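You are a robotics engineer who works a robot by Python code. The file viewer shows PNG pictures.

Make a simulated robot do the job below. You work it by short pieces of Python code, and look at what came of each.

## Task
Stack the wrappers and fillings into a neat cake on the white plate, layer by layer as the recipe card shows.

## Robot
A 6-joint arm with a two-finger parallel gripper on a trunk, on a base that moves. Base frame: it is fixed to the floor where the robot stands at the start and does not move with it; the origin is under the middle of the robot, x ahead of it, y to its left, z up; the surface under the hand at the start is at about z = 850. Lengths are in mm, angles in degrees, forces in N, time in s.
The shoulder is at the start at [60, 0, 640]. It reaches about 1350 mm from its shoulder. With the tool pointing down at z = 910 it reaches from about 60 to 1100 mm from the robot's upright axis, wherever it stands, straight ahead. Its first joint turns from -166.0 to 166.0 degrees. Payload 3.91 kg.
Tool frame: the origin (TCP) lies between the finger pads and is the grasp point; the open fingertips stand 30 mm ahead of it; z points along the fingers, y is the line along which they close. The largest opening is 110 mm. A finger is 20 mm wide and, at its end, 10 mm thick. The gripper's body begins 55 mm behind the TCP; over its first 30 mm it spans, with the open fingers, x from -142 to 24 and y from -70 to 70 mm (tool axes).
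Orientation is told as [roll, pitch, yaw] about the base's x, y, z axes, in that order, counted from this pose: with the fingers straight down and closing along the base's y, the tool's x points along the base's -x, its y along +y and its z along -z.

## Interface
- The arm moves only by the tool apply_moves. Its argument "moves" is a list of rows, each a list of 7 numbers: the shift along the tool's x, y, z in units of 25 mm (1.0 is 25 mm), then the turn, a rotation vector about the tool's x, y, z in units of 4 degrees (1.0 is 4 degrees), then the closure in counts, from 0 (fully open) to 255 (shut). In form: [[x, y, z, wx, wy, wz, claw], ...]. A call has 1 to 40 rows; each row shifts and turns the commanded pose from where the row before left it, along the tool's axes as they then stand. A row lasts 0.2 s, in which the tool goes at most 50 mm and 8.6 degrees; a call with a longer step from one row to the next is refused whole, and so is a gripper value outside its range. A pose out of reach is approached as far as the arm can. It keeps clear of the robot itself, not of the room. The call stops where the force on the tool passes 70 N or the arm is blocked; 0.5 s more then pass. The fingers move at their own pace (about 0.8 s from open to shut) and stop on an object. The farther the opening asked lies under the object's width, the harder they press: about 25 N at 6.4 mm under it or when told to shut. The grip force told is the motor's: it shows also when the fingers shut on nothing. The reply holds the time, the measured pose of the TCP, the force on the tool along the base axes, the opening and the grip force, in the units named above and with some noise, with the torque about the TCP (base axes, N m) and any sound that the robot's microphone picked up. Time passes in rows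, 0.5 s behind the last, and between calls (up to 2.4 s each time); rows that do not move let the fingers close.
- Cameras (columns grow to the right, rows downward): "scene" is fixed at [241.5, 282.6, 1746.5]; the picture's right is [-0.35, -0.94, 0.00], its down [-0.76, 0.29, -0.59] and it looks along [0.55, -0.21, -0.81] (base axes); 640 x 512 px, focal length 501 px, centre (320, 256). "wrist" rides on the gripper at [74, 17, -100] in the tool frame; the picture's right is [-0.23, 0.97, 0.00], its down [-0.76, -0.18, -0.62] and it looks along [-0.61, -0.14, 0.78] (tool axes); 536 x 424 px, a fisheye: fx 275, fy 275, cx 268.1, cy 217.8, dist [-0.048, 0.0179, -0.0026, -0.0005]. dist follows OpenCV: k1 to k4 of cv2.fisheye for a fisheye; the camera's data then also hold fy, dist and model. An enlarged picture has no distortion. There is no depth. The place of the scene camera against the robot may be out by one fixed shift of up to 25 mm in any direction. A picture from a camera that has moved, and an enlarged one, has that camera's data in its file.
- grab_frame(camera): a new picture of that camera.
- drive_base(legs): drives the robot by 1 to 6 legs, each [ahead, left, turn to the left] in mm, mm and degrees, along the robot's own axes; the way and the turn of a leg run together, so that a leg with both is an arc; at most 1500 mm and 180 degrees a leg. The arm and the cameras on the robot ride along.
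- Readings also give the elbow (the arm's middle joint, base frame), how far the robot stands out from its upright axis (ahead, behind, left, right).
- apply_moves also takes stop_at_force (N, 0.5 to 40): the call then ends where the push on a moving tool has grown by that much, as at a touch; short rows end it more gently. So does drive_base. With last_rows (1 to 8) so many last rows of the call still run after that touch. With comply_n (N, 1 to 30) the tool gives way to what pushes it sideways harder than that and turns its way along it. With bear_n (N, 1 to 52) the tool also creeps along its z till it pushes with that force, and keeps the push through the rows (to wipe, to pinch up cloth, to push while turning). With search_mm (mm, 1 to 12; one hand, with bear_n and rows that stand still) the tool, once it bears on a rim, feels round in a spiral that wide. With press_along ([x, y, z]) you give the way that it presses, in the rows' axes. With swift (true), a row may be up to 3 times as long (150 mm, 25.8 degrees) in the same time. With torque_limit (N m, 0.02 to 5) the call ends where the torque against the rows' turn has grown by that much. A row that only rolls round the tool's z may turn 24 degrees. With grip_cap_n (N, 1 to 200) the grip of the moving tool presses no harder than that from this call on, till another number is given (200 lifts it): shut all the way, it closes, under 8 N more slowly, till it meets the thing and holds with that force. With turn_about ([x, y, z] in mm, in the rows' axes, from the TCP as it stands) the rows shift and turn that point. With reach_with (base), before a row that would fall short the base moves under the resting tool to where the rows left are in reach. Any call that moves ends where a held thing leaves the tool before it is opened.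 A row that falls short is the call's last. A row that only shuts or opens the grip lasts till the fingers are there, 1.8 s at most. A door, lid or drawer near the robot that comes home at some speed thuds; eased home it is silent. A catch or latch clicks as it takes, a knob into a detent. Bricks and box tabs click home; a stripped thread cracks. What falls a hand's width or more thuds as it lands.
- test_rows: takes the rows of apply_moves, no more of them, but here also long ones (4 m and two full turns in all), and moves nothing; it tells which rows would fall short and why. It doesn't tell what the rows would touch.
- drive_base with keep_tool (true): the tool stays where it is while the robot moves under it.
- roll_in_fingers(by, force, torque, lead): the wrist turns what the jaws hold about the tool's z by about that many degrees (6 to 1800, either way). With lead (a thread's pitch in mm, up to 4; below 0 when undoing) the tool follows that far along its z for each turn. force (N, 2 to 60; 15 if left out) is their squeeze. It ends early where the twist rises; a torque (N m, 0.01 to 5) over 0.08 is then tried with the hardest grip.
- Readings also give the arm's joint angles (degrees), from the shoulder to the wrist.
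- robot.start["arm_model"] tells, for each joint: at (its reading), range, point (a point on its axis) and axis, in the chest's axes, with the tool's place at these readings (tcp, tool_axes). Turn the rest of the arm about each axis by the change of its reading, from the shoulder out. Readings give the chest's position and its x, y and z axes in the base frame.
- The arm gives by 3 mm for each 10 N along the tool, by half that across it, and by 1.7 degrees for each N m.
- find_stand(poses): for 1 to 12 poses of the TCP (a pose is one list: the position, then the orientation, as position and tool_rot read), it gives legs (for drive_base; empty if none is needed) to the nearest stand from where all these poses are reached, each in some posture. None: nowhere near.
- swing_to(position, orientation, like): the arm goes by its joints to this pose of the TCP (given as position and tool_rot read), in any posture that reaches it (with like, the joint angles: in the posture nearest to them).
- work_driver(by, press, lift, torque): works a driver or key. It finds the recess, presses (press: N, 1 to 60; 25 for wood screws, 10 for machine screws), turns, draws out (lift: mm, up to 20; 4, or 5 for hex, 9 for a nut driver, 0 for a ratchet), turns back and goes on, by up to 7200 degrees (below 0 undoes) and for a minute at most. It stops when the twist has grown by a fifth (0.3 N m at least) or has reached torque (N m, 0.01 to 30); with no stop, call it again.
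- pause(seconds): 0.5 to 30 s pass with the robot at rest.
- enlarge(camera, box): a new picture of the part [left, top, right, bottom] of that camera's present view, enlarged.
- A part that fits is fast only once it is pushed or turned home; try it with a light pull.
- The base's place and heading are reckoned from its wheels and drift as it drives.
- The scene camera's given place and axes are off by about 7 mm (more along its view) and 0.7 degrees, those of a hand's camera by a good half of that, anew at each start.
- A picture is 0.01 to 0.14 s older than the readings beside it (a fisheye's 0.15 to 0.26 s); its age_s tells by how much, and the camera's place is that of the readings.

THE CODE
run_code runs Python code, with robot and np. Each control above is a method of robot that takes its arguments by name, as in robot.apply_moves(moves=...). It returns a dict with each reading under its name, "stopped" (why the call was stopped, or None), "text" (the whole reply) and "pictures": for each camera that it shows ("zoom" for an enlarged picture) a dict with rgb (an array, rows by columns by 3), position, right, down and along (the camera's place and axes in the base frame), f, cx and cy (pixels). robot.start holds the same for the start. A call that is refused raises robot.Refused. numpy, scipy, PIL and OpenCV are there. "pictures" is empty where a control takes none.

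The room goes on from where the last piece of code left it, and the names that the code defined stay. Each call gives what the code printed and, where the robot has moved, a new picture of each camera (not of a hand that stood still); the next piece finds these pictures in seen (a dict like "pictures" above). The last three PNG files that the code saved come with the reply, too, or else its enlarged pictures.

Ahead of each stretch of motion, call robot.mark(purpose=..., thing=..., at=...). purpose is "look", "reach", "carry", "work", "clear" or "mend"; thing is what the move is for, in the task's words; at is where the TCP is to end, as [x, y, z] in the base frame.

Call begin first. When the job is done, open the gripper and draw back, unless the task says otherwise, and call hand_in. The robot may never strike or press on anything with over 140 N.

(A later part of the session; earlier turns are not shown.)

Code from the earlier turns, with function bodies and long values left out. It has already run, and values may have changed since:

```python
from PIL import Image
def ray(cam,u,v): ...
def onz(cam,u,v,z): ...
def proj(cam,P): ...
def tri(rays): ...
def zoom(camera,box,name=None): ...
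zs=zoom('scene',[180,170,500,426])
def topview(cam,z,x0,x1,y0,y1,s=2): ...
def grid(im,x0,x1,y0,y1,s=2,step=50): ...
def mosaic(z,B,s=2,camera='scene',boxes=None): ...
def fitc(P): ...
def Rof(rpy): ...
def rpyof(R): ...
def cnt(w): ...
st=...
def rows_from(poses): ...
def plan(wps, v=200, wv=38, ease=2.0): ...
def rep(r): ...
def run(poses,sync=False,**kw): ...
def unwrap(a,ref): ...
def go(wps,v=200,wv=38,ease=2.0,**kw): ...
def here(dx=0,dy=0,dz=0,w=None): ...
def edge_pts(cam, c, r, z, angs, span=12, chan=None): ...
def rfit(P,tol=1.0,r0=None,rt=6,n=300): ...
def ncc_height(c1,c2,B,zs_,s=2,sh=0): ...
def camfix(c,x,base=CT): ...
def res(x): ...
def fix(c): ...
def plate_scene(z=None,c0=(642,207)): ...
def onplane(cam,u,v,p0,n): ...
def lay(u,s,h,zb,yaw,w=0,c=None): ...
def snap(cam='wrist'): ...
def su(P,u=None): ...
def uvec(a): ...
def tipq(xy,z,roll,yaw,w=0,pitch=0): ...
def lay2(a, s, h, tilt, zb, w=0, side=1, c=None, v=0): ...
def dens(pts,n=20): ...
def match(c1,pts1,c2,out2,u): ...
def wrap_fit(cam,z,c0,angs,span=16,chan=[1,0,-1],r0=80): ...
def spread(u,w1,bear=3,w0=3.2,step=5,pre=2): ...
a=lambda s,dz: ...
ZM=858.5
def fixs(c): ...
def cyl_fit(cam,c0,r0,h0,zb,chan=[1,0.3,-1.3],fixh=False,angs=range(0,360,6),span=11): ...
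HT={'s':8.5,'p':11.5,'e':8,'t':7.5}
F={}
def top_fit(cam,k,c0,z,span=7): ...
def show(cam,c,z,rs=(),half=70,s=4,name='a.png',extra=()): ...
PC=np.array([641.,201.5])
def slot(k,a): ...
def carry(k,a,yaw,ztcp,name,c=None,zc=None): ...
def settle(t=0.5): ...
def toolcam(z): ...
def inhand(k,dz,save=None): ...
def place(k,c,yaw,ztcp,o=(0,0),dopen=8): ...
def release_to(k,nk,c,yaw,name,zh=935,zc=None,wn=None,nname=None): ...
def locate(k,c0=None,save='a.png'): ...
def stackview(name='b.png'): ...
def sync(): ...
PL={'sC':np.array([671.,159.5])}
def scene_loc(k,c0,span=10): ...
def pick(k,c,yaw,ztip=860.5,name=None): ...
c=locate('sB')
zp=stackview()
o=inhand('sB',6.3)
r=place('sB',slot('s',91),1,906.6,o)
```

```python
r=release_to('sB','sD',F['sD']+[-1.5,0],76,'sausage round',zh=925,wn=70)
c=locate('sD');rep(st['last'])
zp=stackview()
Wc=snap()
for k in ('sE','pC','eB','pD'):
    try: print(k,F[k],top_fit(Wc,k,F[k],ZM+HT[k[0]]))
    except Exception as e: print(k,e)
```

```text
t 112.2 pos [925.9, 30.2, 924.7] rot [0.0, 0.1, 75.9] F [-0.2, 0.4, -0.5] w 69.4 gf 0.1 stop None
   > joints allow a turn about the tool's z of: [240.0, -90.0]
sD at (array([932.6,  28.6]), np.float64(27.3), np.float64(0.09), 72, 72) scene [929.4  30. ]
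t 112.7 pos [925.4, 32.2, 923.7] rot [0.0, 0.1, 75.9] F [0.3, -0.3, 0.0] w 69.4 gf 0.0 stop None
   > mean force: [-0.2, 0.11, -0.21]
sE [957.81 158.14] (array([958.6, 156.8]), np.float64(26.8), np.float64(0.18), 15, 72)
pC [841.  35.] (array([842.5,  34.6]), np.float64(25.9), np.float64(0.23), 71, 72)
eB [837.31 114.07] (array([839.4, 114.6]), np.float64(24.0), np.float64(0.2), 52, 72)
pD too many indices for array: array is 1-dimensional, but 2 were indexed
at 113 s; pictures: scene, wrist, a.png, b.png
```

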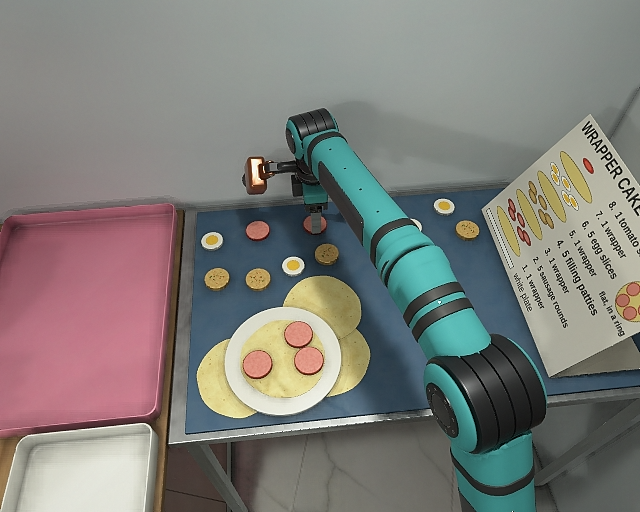

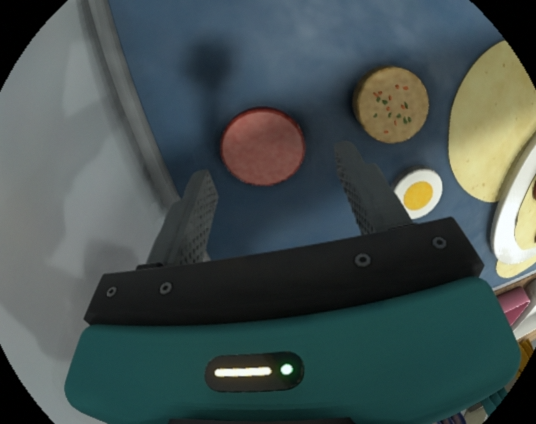

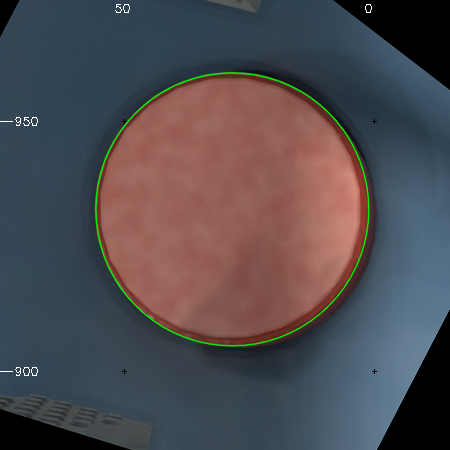

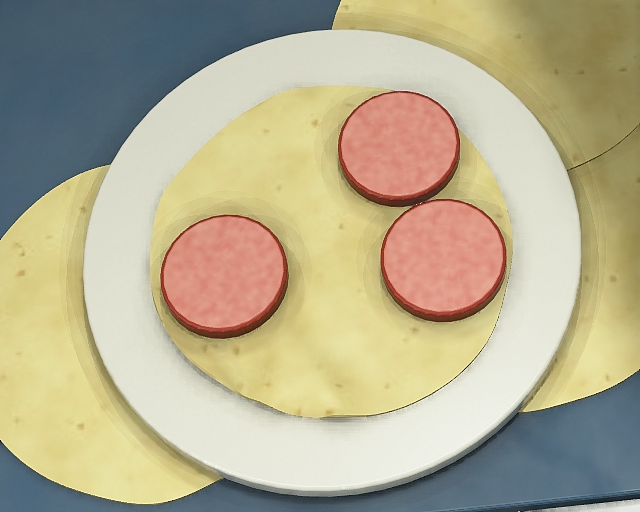

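```python
B=(880,1100,-150,150)
Image.fromarray(grid(topview(Wc,856,*B,3),*B,3)).save('a.png')
PL['sB']=top_fit(zp,'s',slot('s',91),874+8)[0];print(PL)
r=pick('sD',c,76,ztip=861.5,name='sausage round')
o=inhand('sD',6.3)
r=carry('sD',163,73,907,'sausage round',zc=945)
assert r['grasp_force']>4
r=settle();rep(r);o=inhand('sD',6.3)
Wc=snap()
for k in ('sA','sB','sC'):
    try: print(k,PL[k],top_fit(Wc,k,PL[k],882))
    except Exception as e: print(k,e)
B=(540,740,100,300)
Image.fromarray(grid(topview(Wc,882,*B,4),*B,4)).save('b.png')
```

```text
{'sC': array([671. , 159.5]), 'sA': array([613. , 159.1]), 'sB': array([639.5, 250.9])}
t 114.6 pos [933.8, 25.5, 893.3] rot [0.1, 0.2, 75.9] F [0.4, 0.5, -0.5] w 53.6 gf 6.8 stop None
   > mean force: [0.19, -0.15, 0.02]
   > joints allow a turn about the tool's z of: [240.0, -90.0]
in hand (ahead,left) [-0.3  0.4] (np.float64(26.7), np.float64(0.21), 54, 72)
t 118.6 pos [596.1, 215.1, 917.9] rot [-0.1, 0.1, 72.6] F [1.0, 0.4, 0.5] w 53.6 gf 7.6 stop None
   > joints allow a turn about the tool's z of: [220.0, -120.0]
t 119.1 pos [596.1, 215.2, 917.9] rot [-0.1, 0.1, 72.6] F [0.5, 0.8, -0.8] w 53.6 gf 7.6 stop None
   > mean force: [0.03, -0.01, 0.06]
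in hand (ahead,left) [-0.5  0.1] (np.float64(25.9), np.float64(0.2), 44, 72)
sA [613.  159.1] (array([612.4, 161.8]), np.float64(26.3), np.float64(0.25), 43, 72)
sB [639.5 250.9] (array([641.3, 254.3]), np.float64(26.4), np.float64(0.22), 21, 72)
sC [671.  159.5] (array([670.5, 161.2]), np.float64(26.3), np.float64(0.27), 57, 72)
at 119 s; pictures: scene, wrist, a.png, b.png
```

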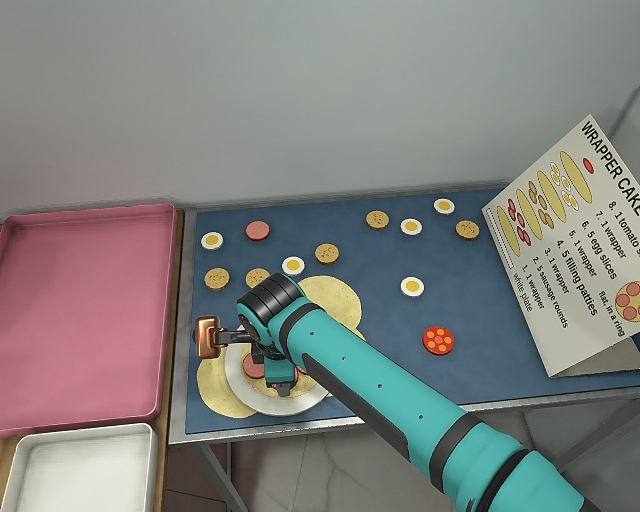

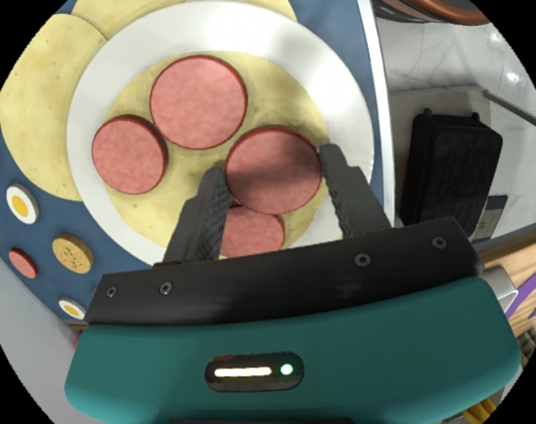

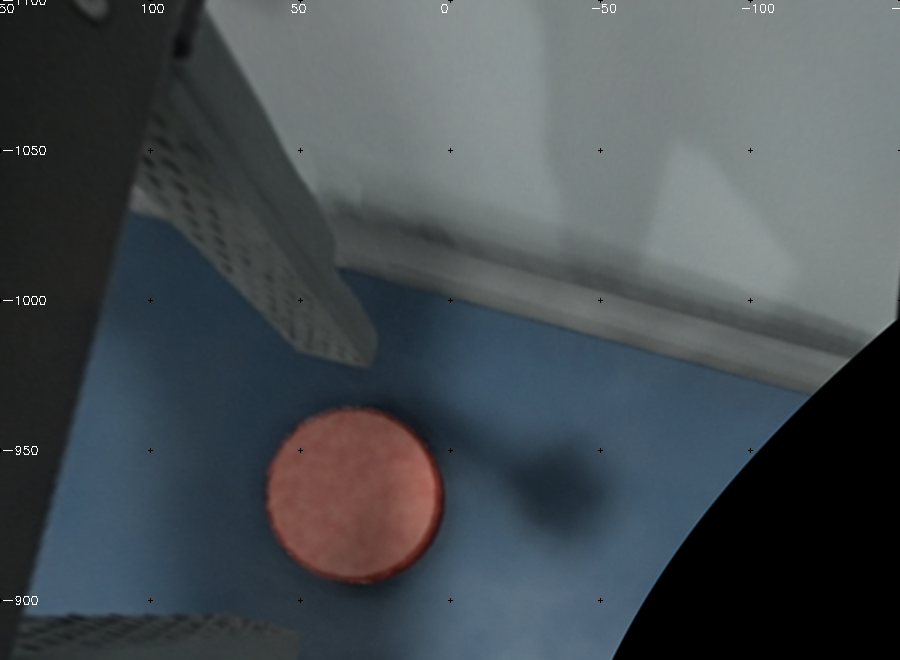

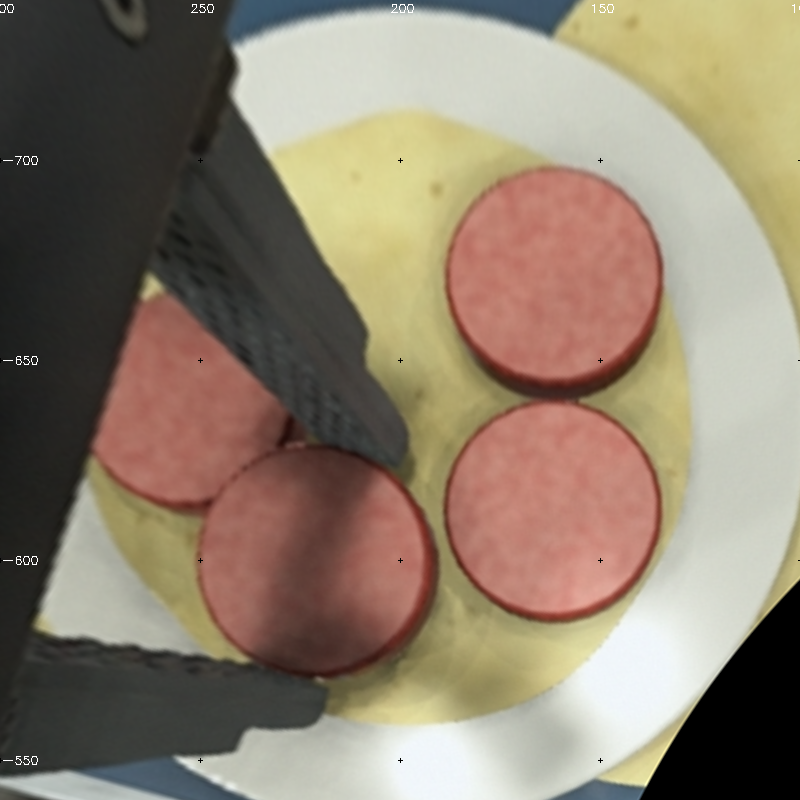

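```python
r=place('sD',np.array([593.4,216.6]),73,908.2,o)
r=release_to('sD','sE',F['sE']+[2,-1],80,'sausage round',zh=925,wn=70)
c=locate('sE');rep(st['last'])
zp=stackview()
Wc=snap()
for k in ('pA','pB','eB','eA','pC'):
    try: print(k,F[k],top_fit(Wc,k,F[k],ZM+HT[k[0]]))
    except Exception as e: print(k,e)
```

```text
t 120.0 pos [593.4, 216.4, 908.9] rot [0.1, -0.1, 73.3] F [0.2, -0.3, 0.1] w 53.6 gf 6.9 stop None
   > joints allow a turn about the tool's z of: [220.0, -120.0]
t 123.5 pos [958.7, 156.1, 926.9] rot [-0.1, -0.2, 80.2] F [0.0, 0.4, 0.3] w 69.6 gf 0.1 stop None
   > joints allow a turn about the tool's z of: [240.0, -100.0]
sE at (array([961.7, 157.3]), np.float64(27.3), np.float64(0.11), 72, 72) scene [957.8 158.1]
t 124.0 pos [958.9, 156.1, 926.7] rot [-0.1, -0.2, 80.2] F [0.2, -0.2, -0.5] w 69.6 gf 0.1 stop None
   > mean force: [0.29, 0.24, 0.18]
pA [861.2  275.91] (array([863.8, 275.6]), np.float64(25.2), np.float64(0.21), 24, 72)
pB [831. 193.] (array([832. , 195.9]), np.float64(26.0), np.float64(0.24), 65, 72)
eB [837.31 114.07] (array([838.6, 115. ]), np.float64(23.9), np.float64(0.19), 55, 55)
eA [965.65 261.64] (array([970.2, 261.4]), np.float64(24.2), np.float64(0.24), 31, 72)
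pC too many indices for array: array is 1-dimensional, but 2 were indexed
at 124 s; pictures: scene, wrist, a.png, b.png
```

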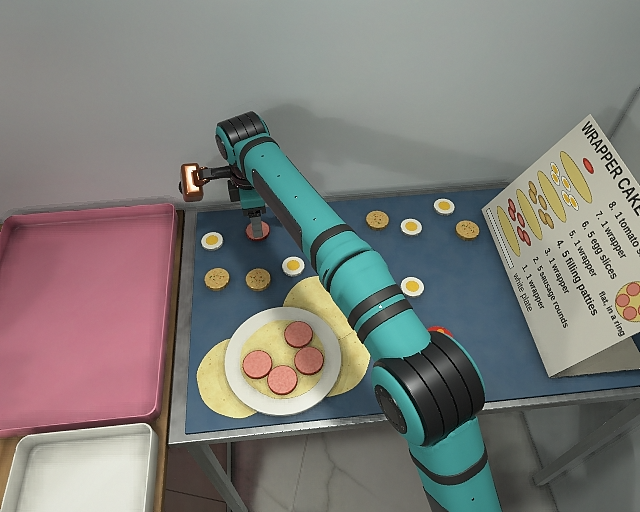

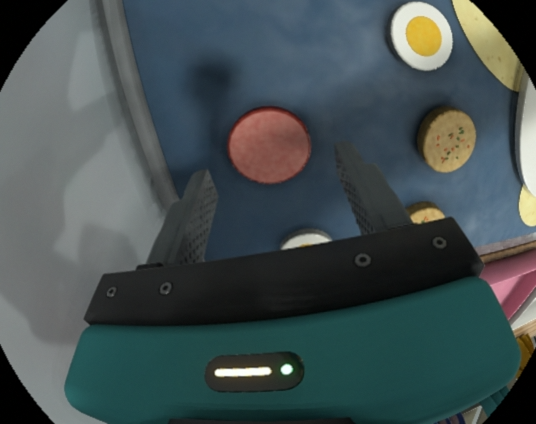

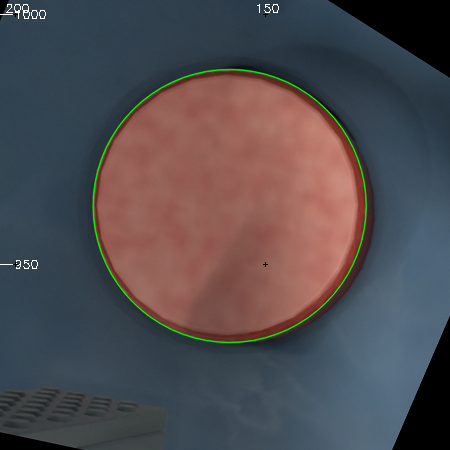

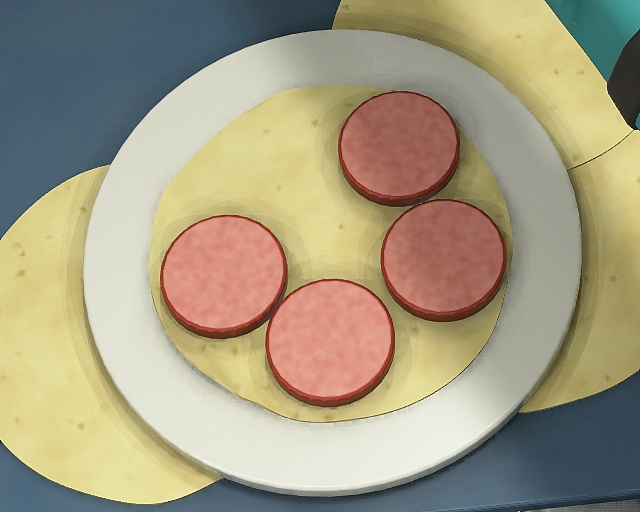

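```python
F['pA']=np.array([863.5,276.]);F['pB']=np.array([832.2,195.5]);F['eB']=np.array([839.,114.8]);F['eA']=np.array([969.7,261.2]);F['pC']=np.array([842.5,34.6])
r=pick('sE',c,80,ztip=860.8,name='sausage round')
ztip=r['position'][2]-30
o=inhand('sE',867-ztip)
r=carry('sE',19,109,907,'sausage round',zc=945)
assert r['grasp_force']>4
r=settle();rep(r);o=inhand('sE',867-ztip)
r=place('sE',np.array([687.7,218.]),109,874+(ztip-858.5)+30-0.5,o)
```

```text
t 126.0 pos [962.2, 159.5, 891.2] rot [0.0, -0.1, 80.2] F [0.5, 0.1, 0.1] w 53.8 gf 9.2 stop None
   > mean force: [0.26, -0.11, 0.24]
   > joints allow a turn about the tool's z of: [240.0, -100.0]
in hand (ahead,left) [-3.3  0. ] (np.float64(27.2), np.float64(0.21), 67, 72)
t 128.5 pos [688.6, 217.0, 919.8] rot [-0.2, 0.1, 108.9] F [0.2, 0.0, 0.4] w 54.2 gf 9.6 stop None
   > joints allow a turn about the tool's z of: [260.0, -80.0]
t 129.0 pos [688.5, 216.9, 919.6] rot [-0.2, 0.1, 108.9] F [0.8, 0.5, -0.3] w 54.2 gf 9.6 stop None
   > mean force: [0.14, 0.29, -0.45]
in hand (ahead,left) [-3. -0.] (np.float64(27.1), np.float64(0.2), 47, 72)
t 129.9 pos [685.9, 222.6, 906.2] rot [-0.2, 0.1, 108.9] F [0.6, 0.1, 1.7] w 54.2 gf 8.6 stop None
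   > joints allow a turn about the tool's z of: [260.0, -80.0]
at 130 s; pictures: scene, wrist, 202_zoom.png, 205_zoom.png
```

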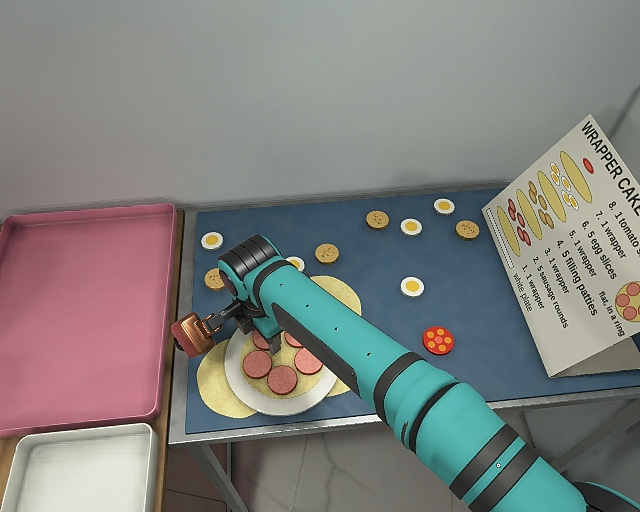

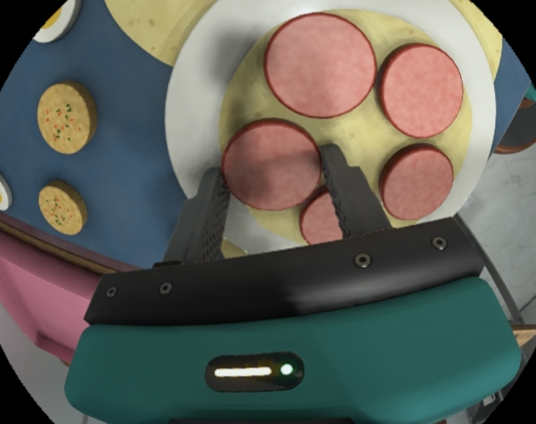

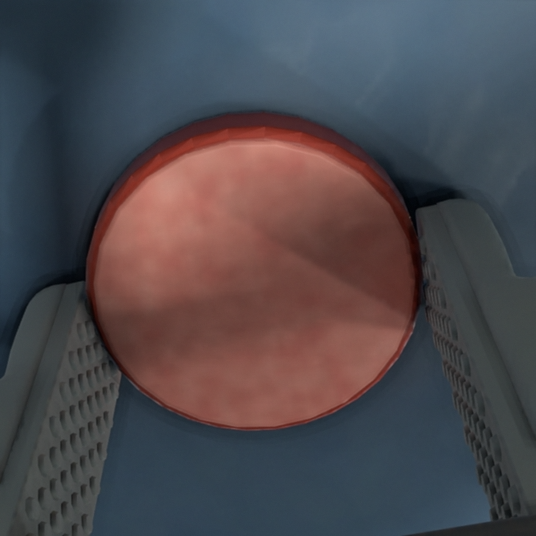

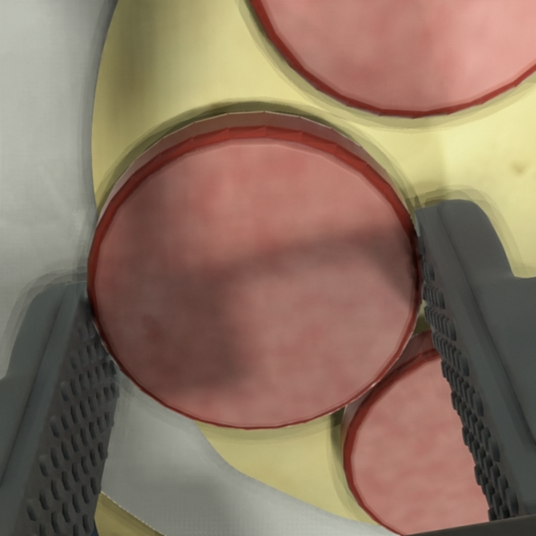

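```python
zw=fixs(zoom('scene',[270,260,380,348]))
print(wrap_fit(fixs(zs),861,(722,92),range(-130,60,3),span=10,chan=[1,0.3,-1]))
W2c=wrap_fit(fixs(zs),861,(722,92),range(-130,60,3),span=10,chan=[1,0.3,-1])[0]+[1,1]
uA=uvec(-53)
r=release_to('sE','w',W2c+48*uA,37,'sausage round',zh=915,wn=40,nname='second wrapper',zc=945)
settle();rep(st['last'])
Wc=snap()
print(wrap_fit(Wc,861,W2c,range(-180,60,3),span=10,chan=[1,0.3,-1]))
show(Wc,W2c,861,rs=[80],half=110,s=3.5)
zp=stackview()
print([ (top_fit(zp,'s',slot('s',a),882)[0]).tolist() for a in (-53,19,91,163,235)])
```

```text
(array([719.5,  93.4]), np.float64(1.0), 54)
t 133.6 pos [750.3, 56.5, 913.9] rot [0.1, 0.2, 37.3] F [0.5, 0.6, -0.7] w 40.3 gf 0.0 stop None
   > joints allow a turn about the tool's z of: [200.0, -140.0]
t 134.1 pos [750.4, 56.6, 914.0] rot [0.0, 0.2, 37.4] F [-0.1, 0.2, 0.9] w 40.3 gf 0.1 stop None
   > mean force: [0.4, -0.36, -0.35]
(array([720.9,  93.9]), np.float64(1.1), 48)
[[671.1, 159.4], [687.3, 218.6], [639.5, 251.2], [594.6, 217.3], [613.0, 159.1]]
at 134 s; pictures: scene, wrist, a.png, b.png
```

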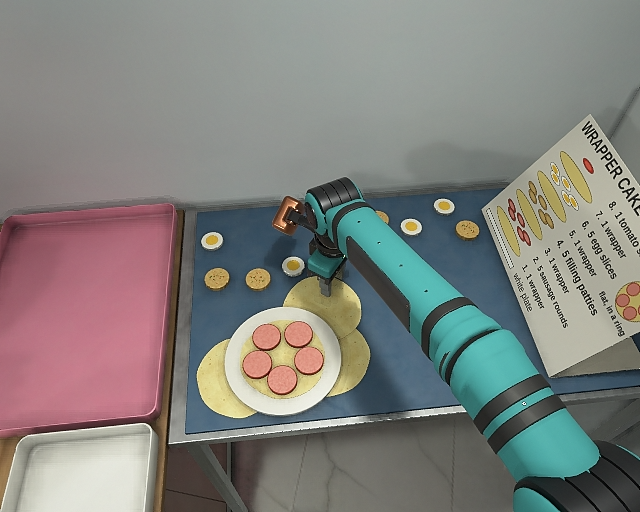

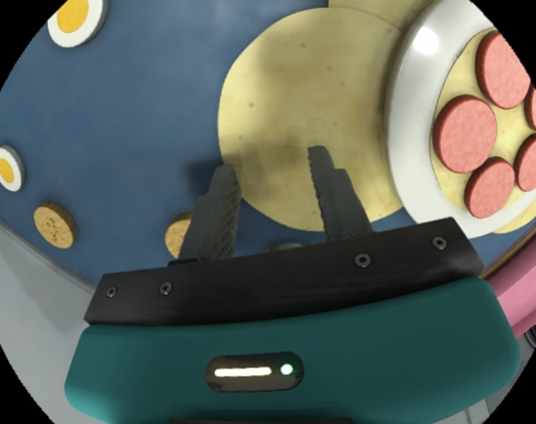

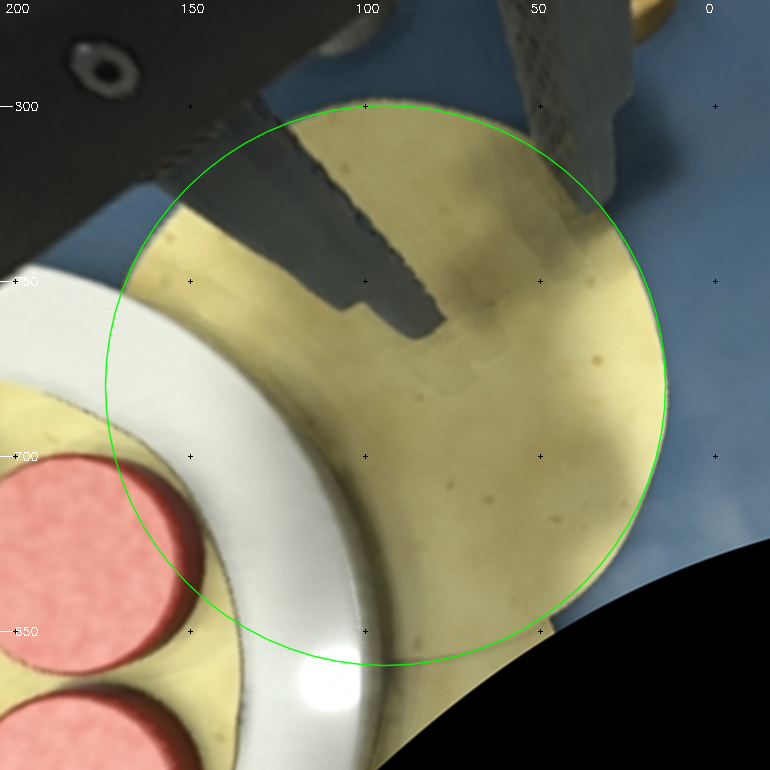

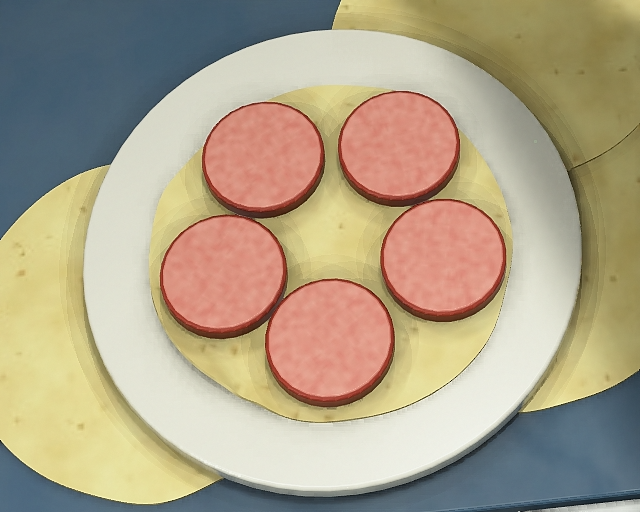

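```python
W2c=np.array([720.9,93.9]);pp=W2c+45.5*uA
sync()
robot.mark(purpose='reach',thing='second wrapper',at=[*map(float,pp),891.])
r=go([[*pp,893.5,0,0,37,40]],v=50)
robot.mark(purpose='work',thing='second wrapper',at=[*map(float,pp),891.])
r=run([here()]*4+[here(w=20),here(w=0)],bear_n=10,sync=True)
zb=zoom('wrist',[150,20,400,260],'b.png')
Wc=snap();show(Wc,W2c,861,rs=[80],half=110,s=3.5)
```

```text
t 135.3 pos [747.4, 58.7, 893.0] rot [0.2, -0.1, 36.8] F [0.3, 0.3, -0.7] w 40.3 gf 0.0 stop None
   > joints allow a turn about the tool's z of: [200.0, -140.0]
t 142.0 pos [747.6, 59.2, 890.3] rot [0.3, -0.2, 36.9] F [-3.4, 1.2, 10.1] w 3.9 gf 6.4 stop None
   > mean force: [-1.96, 1.84, 9.65]
   > joints allow a turn about the tool's z of: [200.0, -140.0]
at 142 s; pictures: scene, wrist, b.png, a.png
```

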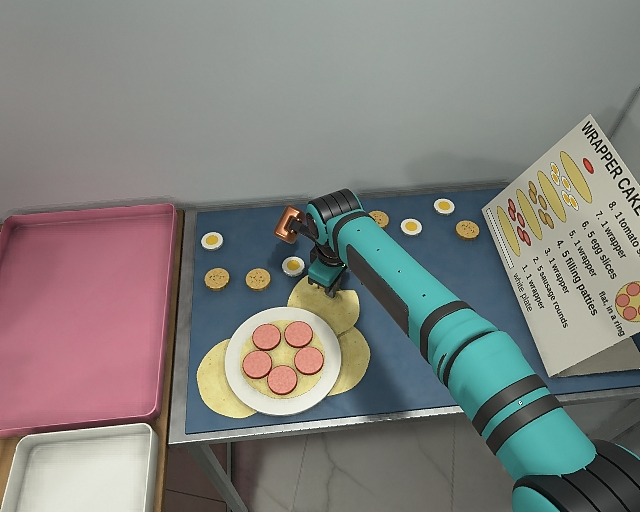

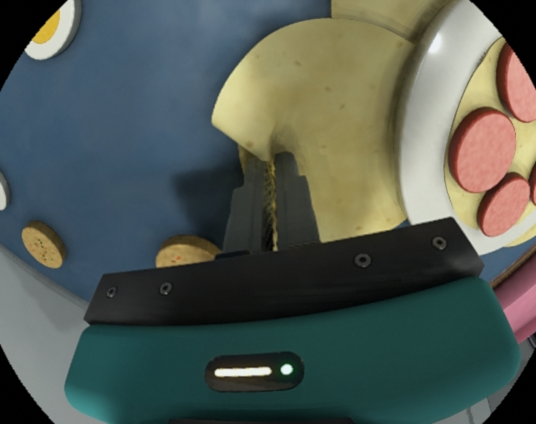

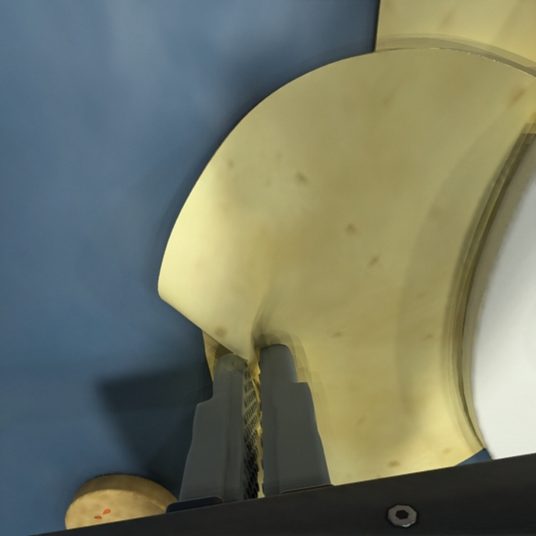

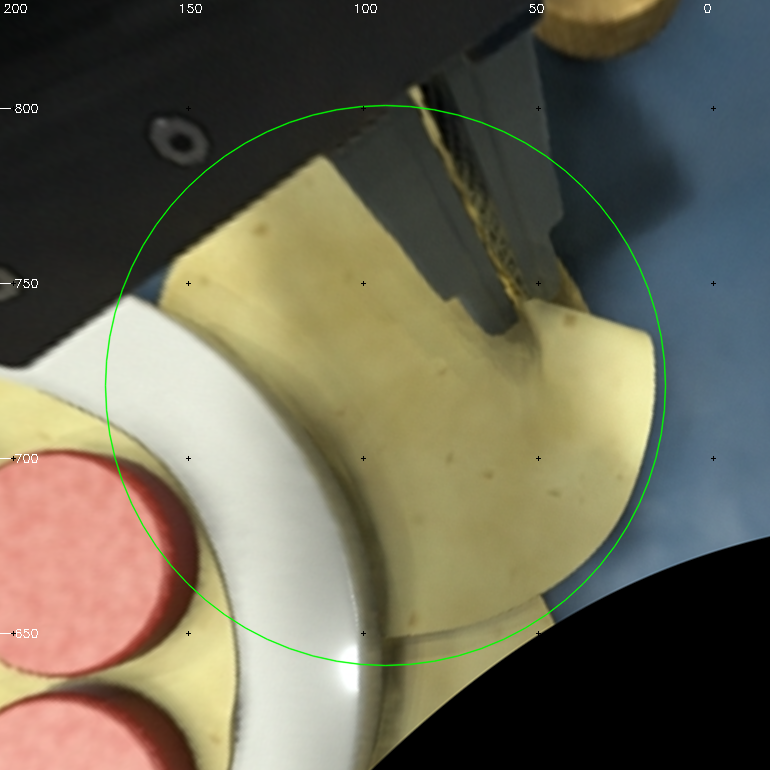

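```python
st['rpy']=np.array([0,0,37.]);st['p'][2]-=3.5
robot.mark(purpose='carry',thing='second wrapper',at=[*map(float,st['p'][:2]),1045.])
p=st['p'].copy()
r=go([[*(p[:2]+3*uA),p[2]+15,0,0,37,0],[*(p[:2]+10*uA),p[2]+85,0,0,37,0],[*(p[:2]+0*uA),1045,0,0,37,0]],v=[35,65,90])
settle()
za=zoom('scene',[215,220,400,420],'a.png')
zb=zoom('wrist',[180,10,380,230],'b.png')
print(plate_scene())
```

```text
t 145.3 pos [747.6, 58.6, 1045.3] rot [0.0, -0.3, 36.8] F [0.0, -0.4, 0.2] w 3.8 gf 5.2 stop None
   > joints allow a turn about the tool's z of: [200.0, -140.0]
(array([641.5, 207.2]), np.float64(109.7), np.float64(0.3), 118, 120)
at 149 s; pictures: scene, wrist, a.png, b.png
```

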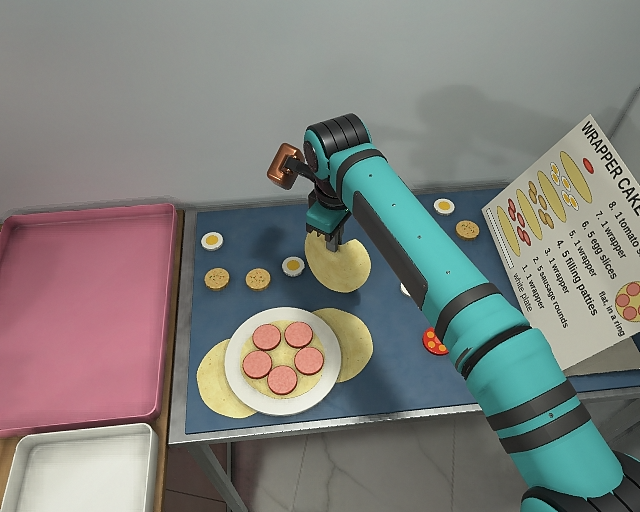

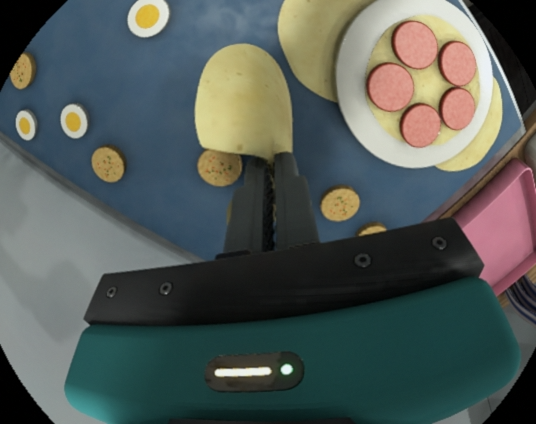

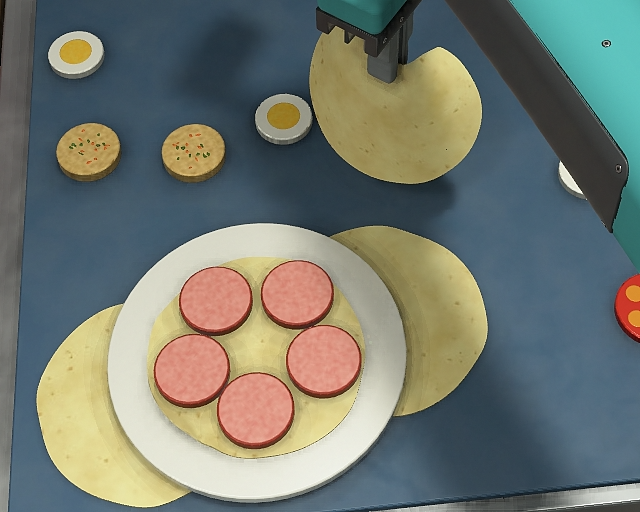

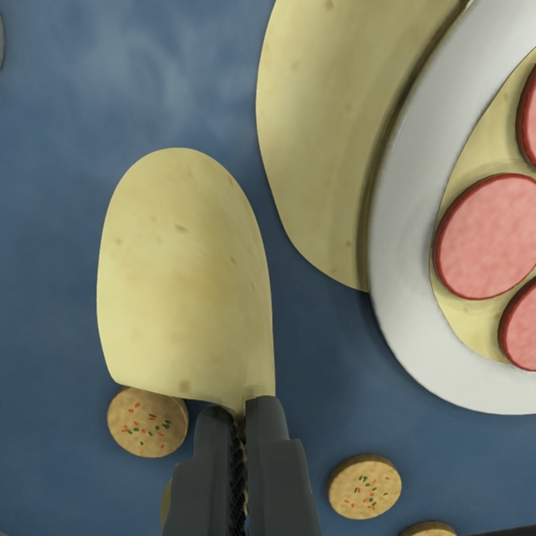

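```python
za=fixs(zoom('scene',[295,220,385,300],'a.png'))
zb=fix(zoom('wrist',[180,30,320,180],'b.png'))
r=st['last'];p=np.array(r['position']);R=Rof(r['tool_rot'])
```

```text
at 150 s; pictures: a.png, b.png
```

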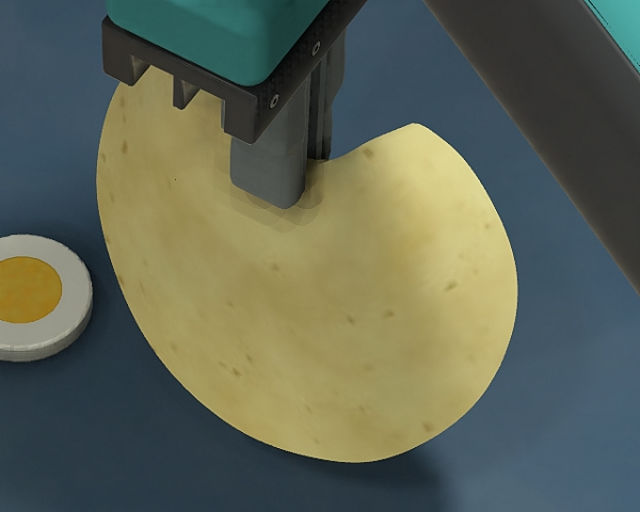

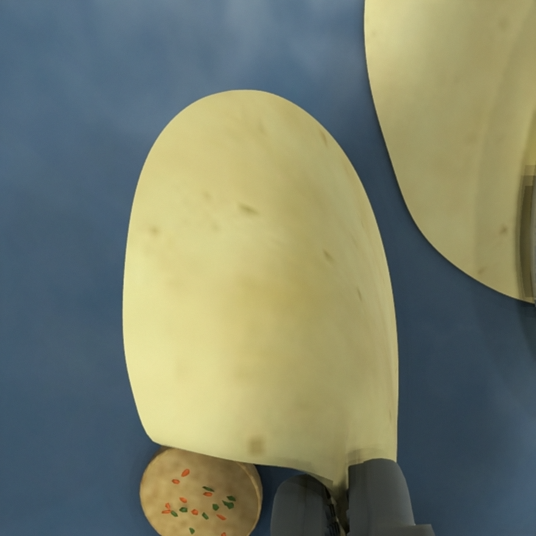

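```python
def match2(c1,pts1,c2,out2,fn):
    D=dens(out2);R2=[ray(c2,*q) for q in D]
    for q in pts1:
        o,d=ray(c1,*q)
        e=np.array([np.cross(d,d2)@(o2-o)/np.linalg.norm(np.cross(d,d2)) for o2,d2 in R2])
        idx=np.where(np.sign(e[1:])!=np.sign(e[:-1]))[0]
        print(q,[fn(tri([(o,d),R2[i]])[0]) for i in idx] if len(idx) else ('near',fn(tri([(o,d),R2[np.argmin(abs(e))]])[0]),abs(e).min().round(1)))
tf=lambda X:(R.T@(X-p)-[0,0,30]).round(0)
wo=[(160,445),(143,425),(128,370),(123,310),(128,230),(145,160),(180,112),(215,94),(245,90),(280,97),(320,125),(360,185),(385,260),(398,350),(398,450)]
match2(za,[(413,123),(450,155),(490,200),(517,280),(505,360),(470,412),(420,448),(360,462),(290,455),(220,420),(160,360),(115,270)],zb,wo,tf)
for a,b in [((369,151),(256,446)),((450,285),(248,209)),((389,313),(329,256)),((350,320),(359,295)),((428,427),(323,137))]:
    X,e=tri([ray(za,*a),ray(zb,*b)]);print(tf(X),np.round(e,1))
```

```text
(413, 123) [array([ 26., -28., -14.]), array([ 46.,  14., -73.])]
(450, 155) [array([ 37., -32.,  -3.]), array([ 58.,  14., -69.])]
(490, 200) [array([ 55., -24.,  -2.]), array([ 69.,   8., -49.])]
(517, 280) ('near', array([ 70., -12.,  11.]), np.float64(2.3))
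(505, 360) [array([ 60., -39.,  94.]), array([ 69., -18.,  61.])]
(470, 412) [array([ 34., -80., 201.]), array([67., -1., 69.])]
(420, 448) [array([  -4., -124.,  317.]), array([57.,  9., 84.])]
(360, 462) [array([ -55., -174.,  440.]), array([41., 16., 96.])]
(290, 455) [array([-114., -220.,  549.]), array([ 19.,  20., 108.])]
(220, 420) [array([-164., -237.,  581.]), array([ -7.,  19., 111.])]
(160, 360) [array([-33.,  14., 104.])]
(115, 270) ('near', array([-40.,  12.,  78.]), np.float64(25.6))
[ 22. -11. -16.] [0.3 0.3]
[53. -6. 19.] [0.5 0.5]
[40.  6. 28.] [0.7 0.7]
[30. 11. 34.] [0.6 0.6]
[58.  9. 72.] [1.1 1.1]
at 150 s; pictures: none, as the robot has not moved
```

```python
ZR=882.5
sync();st['rpy']=np.array(st['last']['tool_rot'],float)
L2=lambda s,h,v=0,w=0:lay2(-53,s,h,0,ZR,side=-1,v=v,w=w)
robot.mark(purpose='carry',thing='second wrapper',at=[float(x) for x in L2(33,3)[:3]])
r=go([L2(-40,134),L2(-70,126),L2(-56,107),L2(-33,93),L2(-10,72),L2(9,48),L2(21,26),L2(26,13)],v=[150,55,40,55,60,60,55,45])
settle()
za=fixs(zoom('scene',[215,300,345,420],'a.png'))
zb=zoom('wrist',[170,10,450,260],'b.png')
Wc=snap();show(Wc,PC,884,rs=[80],half=120,s=3.2,name='c.png')
```

```text
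t 155.3 pos [655.4, 180.9, 925.9] rot [0.1, -0.1, 36.9] F [-0.2, 0.7, -0.3] w 3.8 gf 5.3 stop None
   > joints allow a turn about the tool's z of: [190.0, -150.0]
at 156 s; pictures: scene, wrist, a.png, b.png, c.png
```

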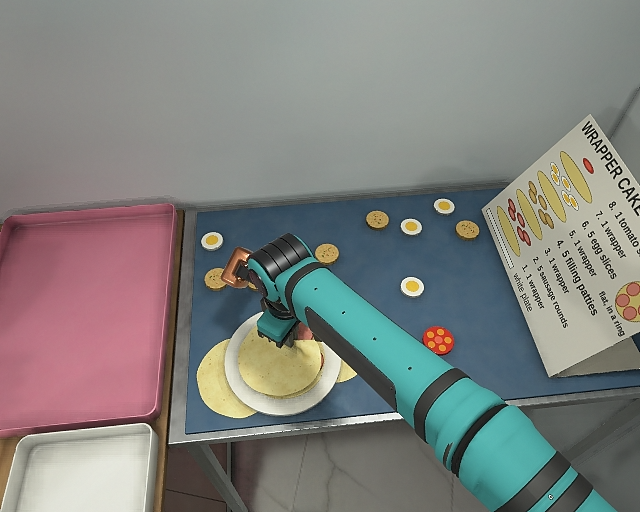

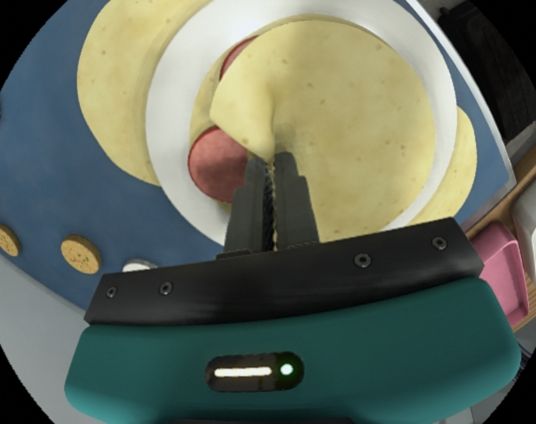

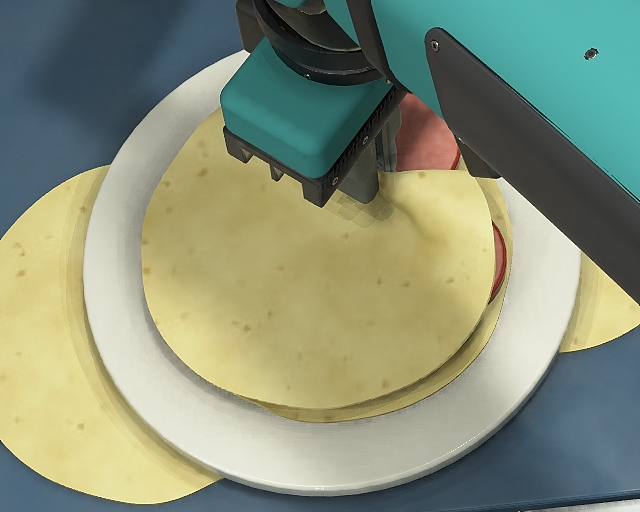

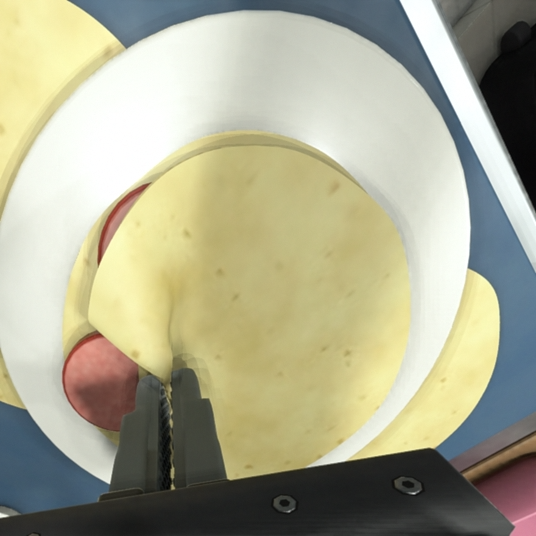

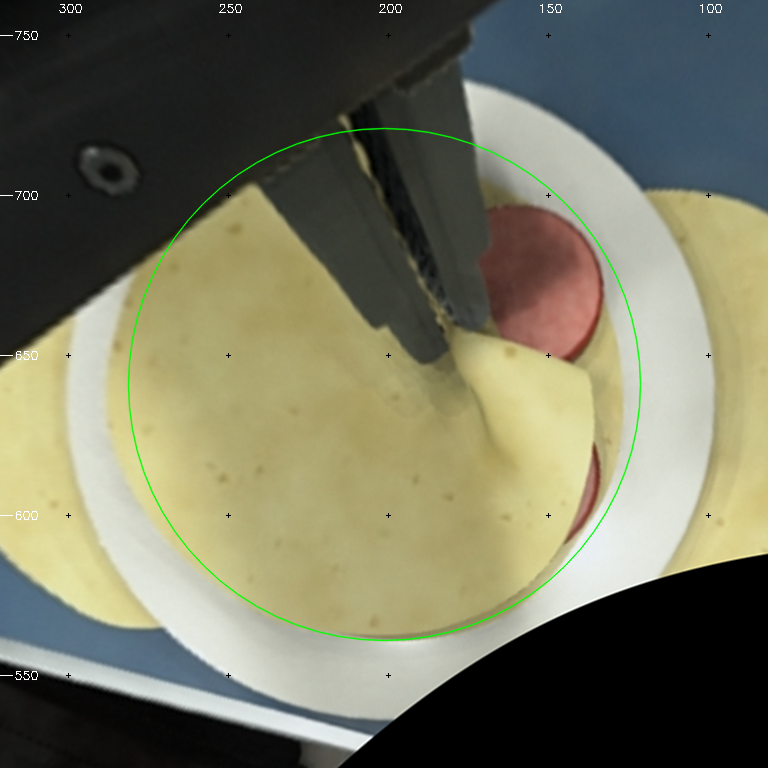

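```python
print(wrap_fit(za,884,(640,208),range(50,215,3),span=8))
print(wrap_fit(Wc,884,(640,208),range(55,130,3),span=8))
print(st['last']['position'],su(st['last']['position'],uA))
show(za,PC,884,rs=[80],half=120,s=3.2,name='c.png')
```

```text
(array([636.5, 205.1]), np.float64(1.6), 52)
(array([640.5, 207.5]), np.float64(1.1), 25)
[655.2, 180.7, 926.1] [25.2 -1.2 57.1]
at 156 s; pictures: c.png
```

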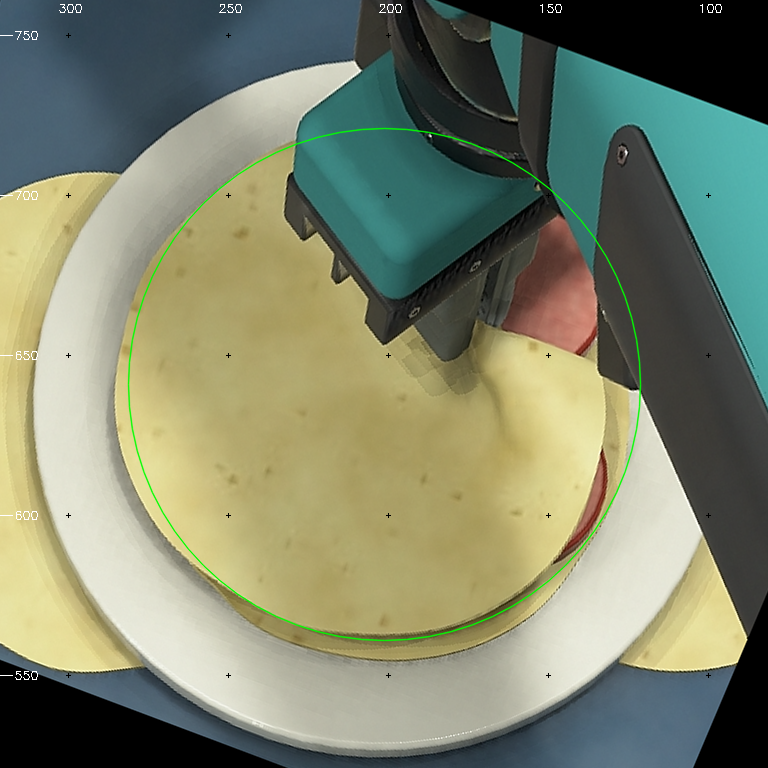

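```python
sync()
q=L2(32.7,3.5,v=0)
r=go([q],v=25)
robot.mark(purpose='work',thing='second wrapper',at=[*map(float,np.array(q[:2])+18*uA),915.])
r=spread(uA,40,bear=7,w0=3.8,pre=3)
zb=zoom('wrist',[130,10,450,260],'b.png')
Wc=snap();show(Wc,PC,884,rs=[80],half=120,s=3.2,name='c.png')
za=fixs(zoom('scene',[215,300,345,420],'a.png'))
```

```text
t 157.2 pos [661.2, 174.2, 916.6] rot [0.1, -0.1, 36.9] F [-1.4, -0.5, 2.6] w 3.6 gf 5.3 stop None
   > joints allow a turn about the tool's z of: [190.0, -150.0]
t 159.9 pos [671.2, 161.8, 914.3] rot [-0.1, 0.0, 36.7] F [-1.8, 1.8, 7.3] w 39.7 gf 0.0 stop None
   > joints allow a turn about the tool's z of: [190.0, -150.0]
at 160 s; pictures: scene, wrist, b.png, c.png, a.png
```

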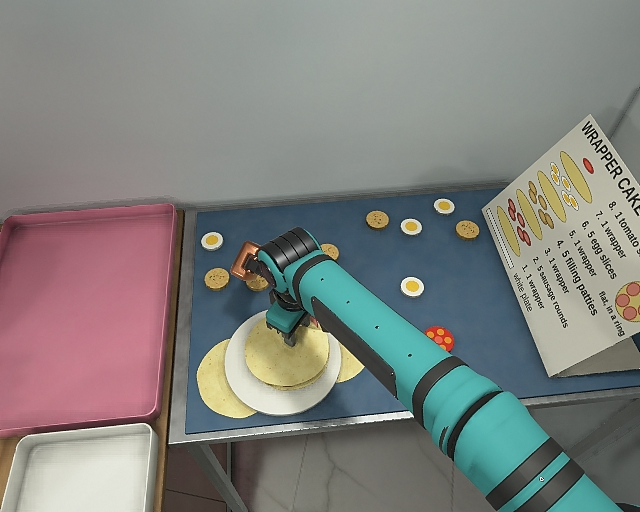

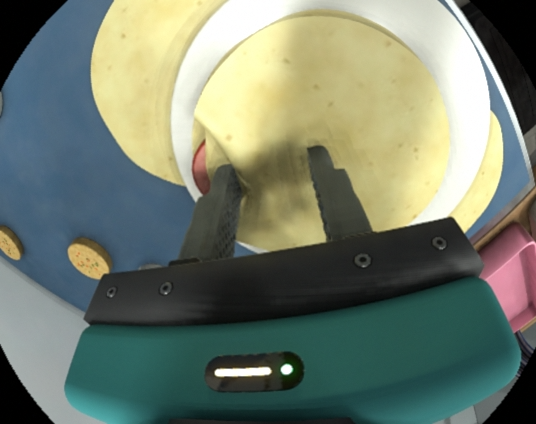

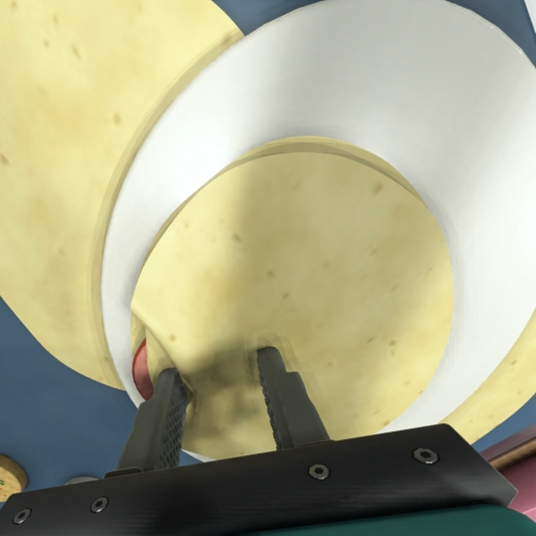

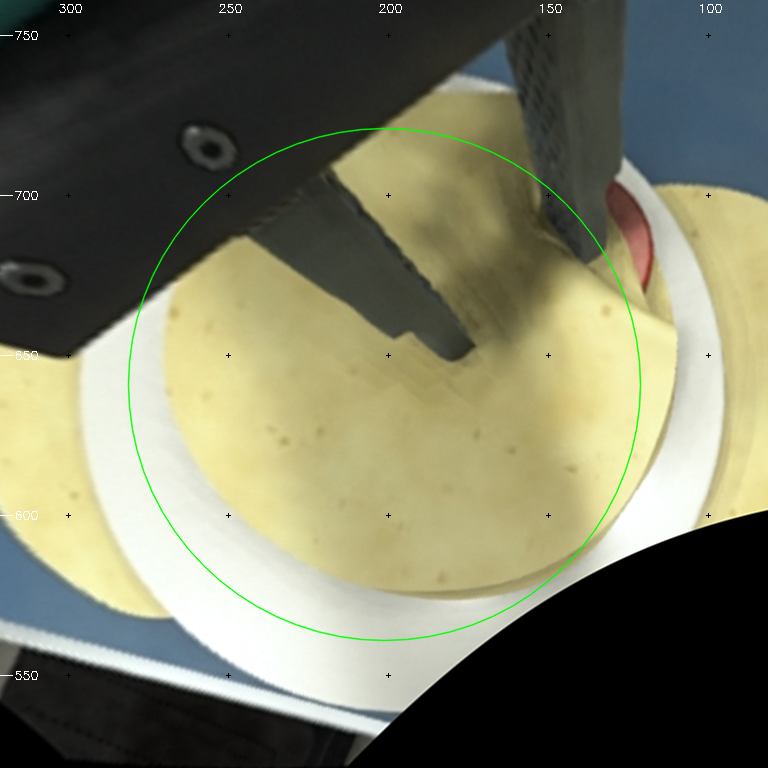

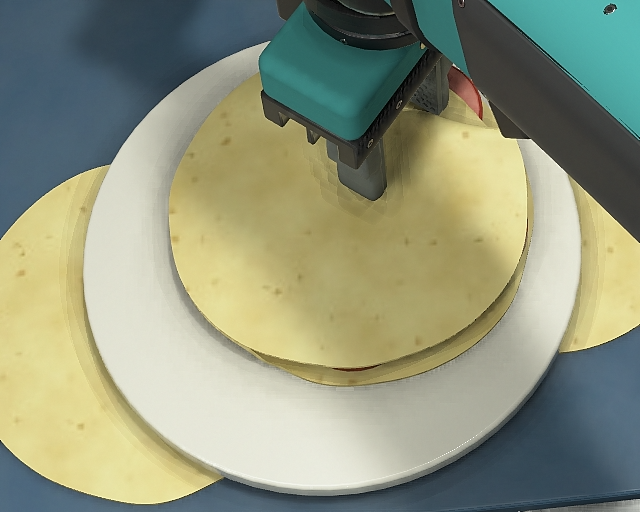

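```python
up=wrap_fit(za,884,(653,187),range(50,165,3),span=8);print('upper',up)
lo=wrap_fit(za,874,(655,185),range(160,215,3),span=5);print('lower',lo)
print('upper wrist',wrap_fit(Wc,884,(653,187),range(55,130,3),span=8))
print(plate_scene())
show(za,(655,186),874,rs=[80],half=120,s=3.2,name='c.png')
zb=zoom('wrist',[165,90,300,250],'b.png')
z=zoom('scene',[285,305,335,345],'a.png')
```

```text
upper (array([649.3, 189.4]), np.float64(1.0), 39)
lower (array([650.5, 184.7]), np.float64(0.1), 19)
upper wrist (array([651.7, 189.1]), np.float64(2.8), 22)
(array([641.8, 207.2]), np.float64(109.6), np.float64(0.29), 82, 120)
at 160 s; pictures: c.png, b.png, a.png
```

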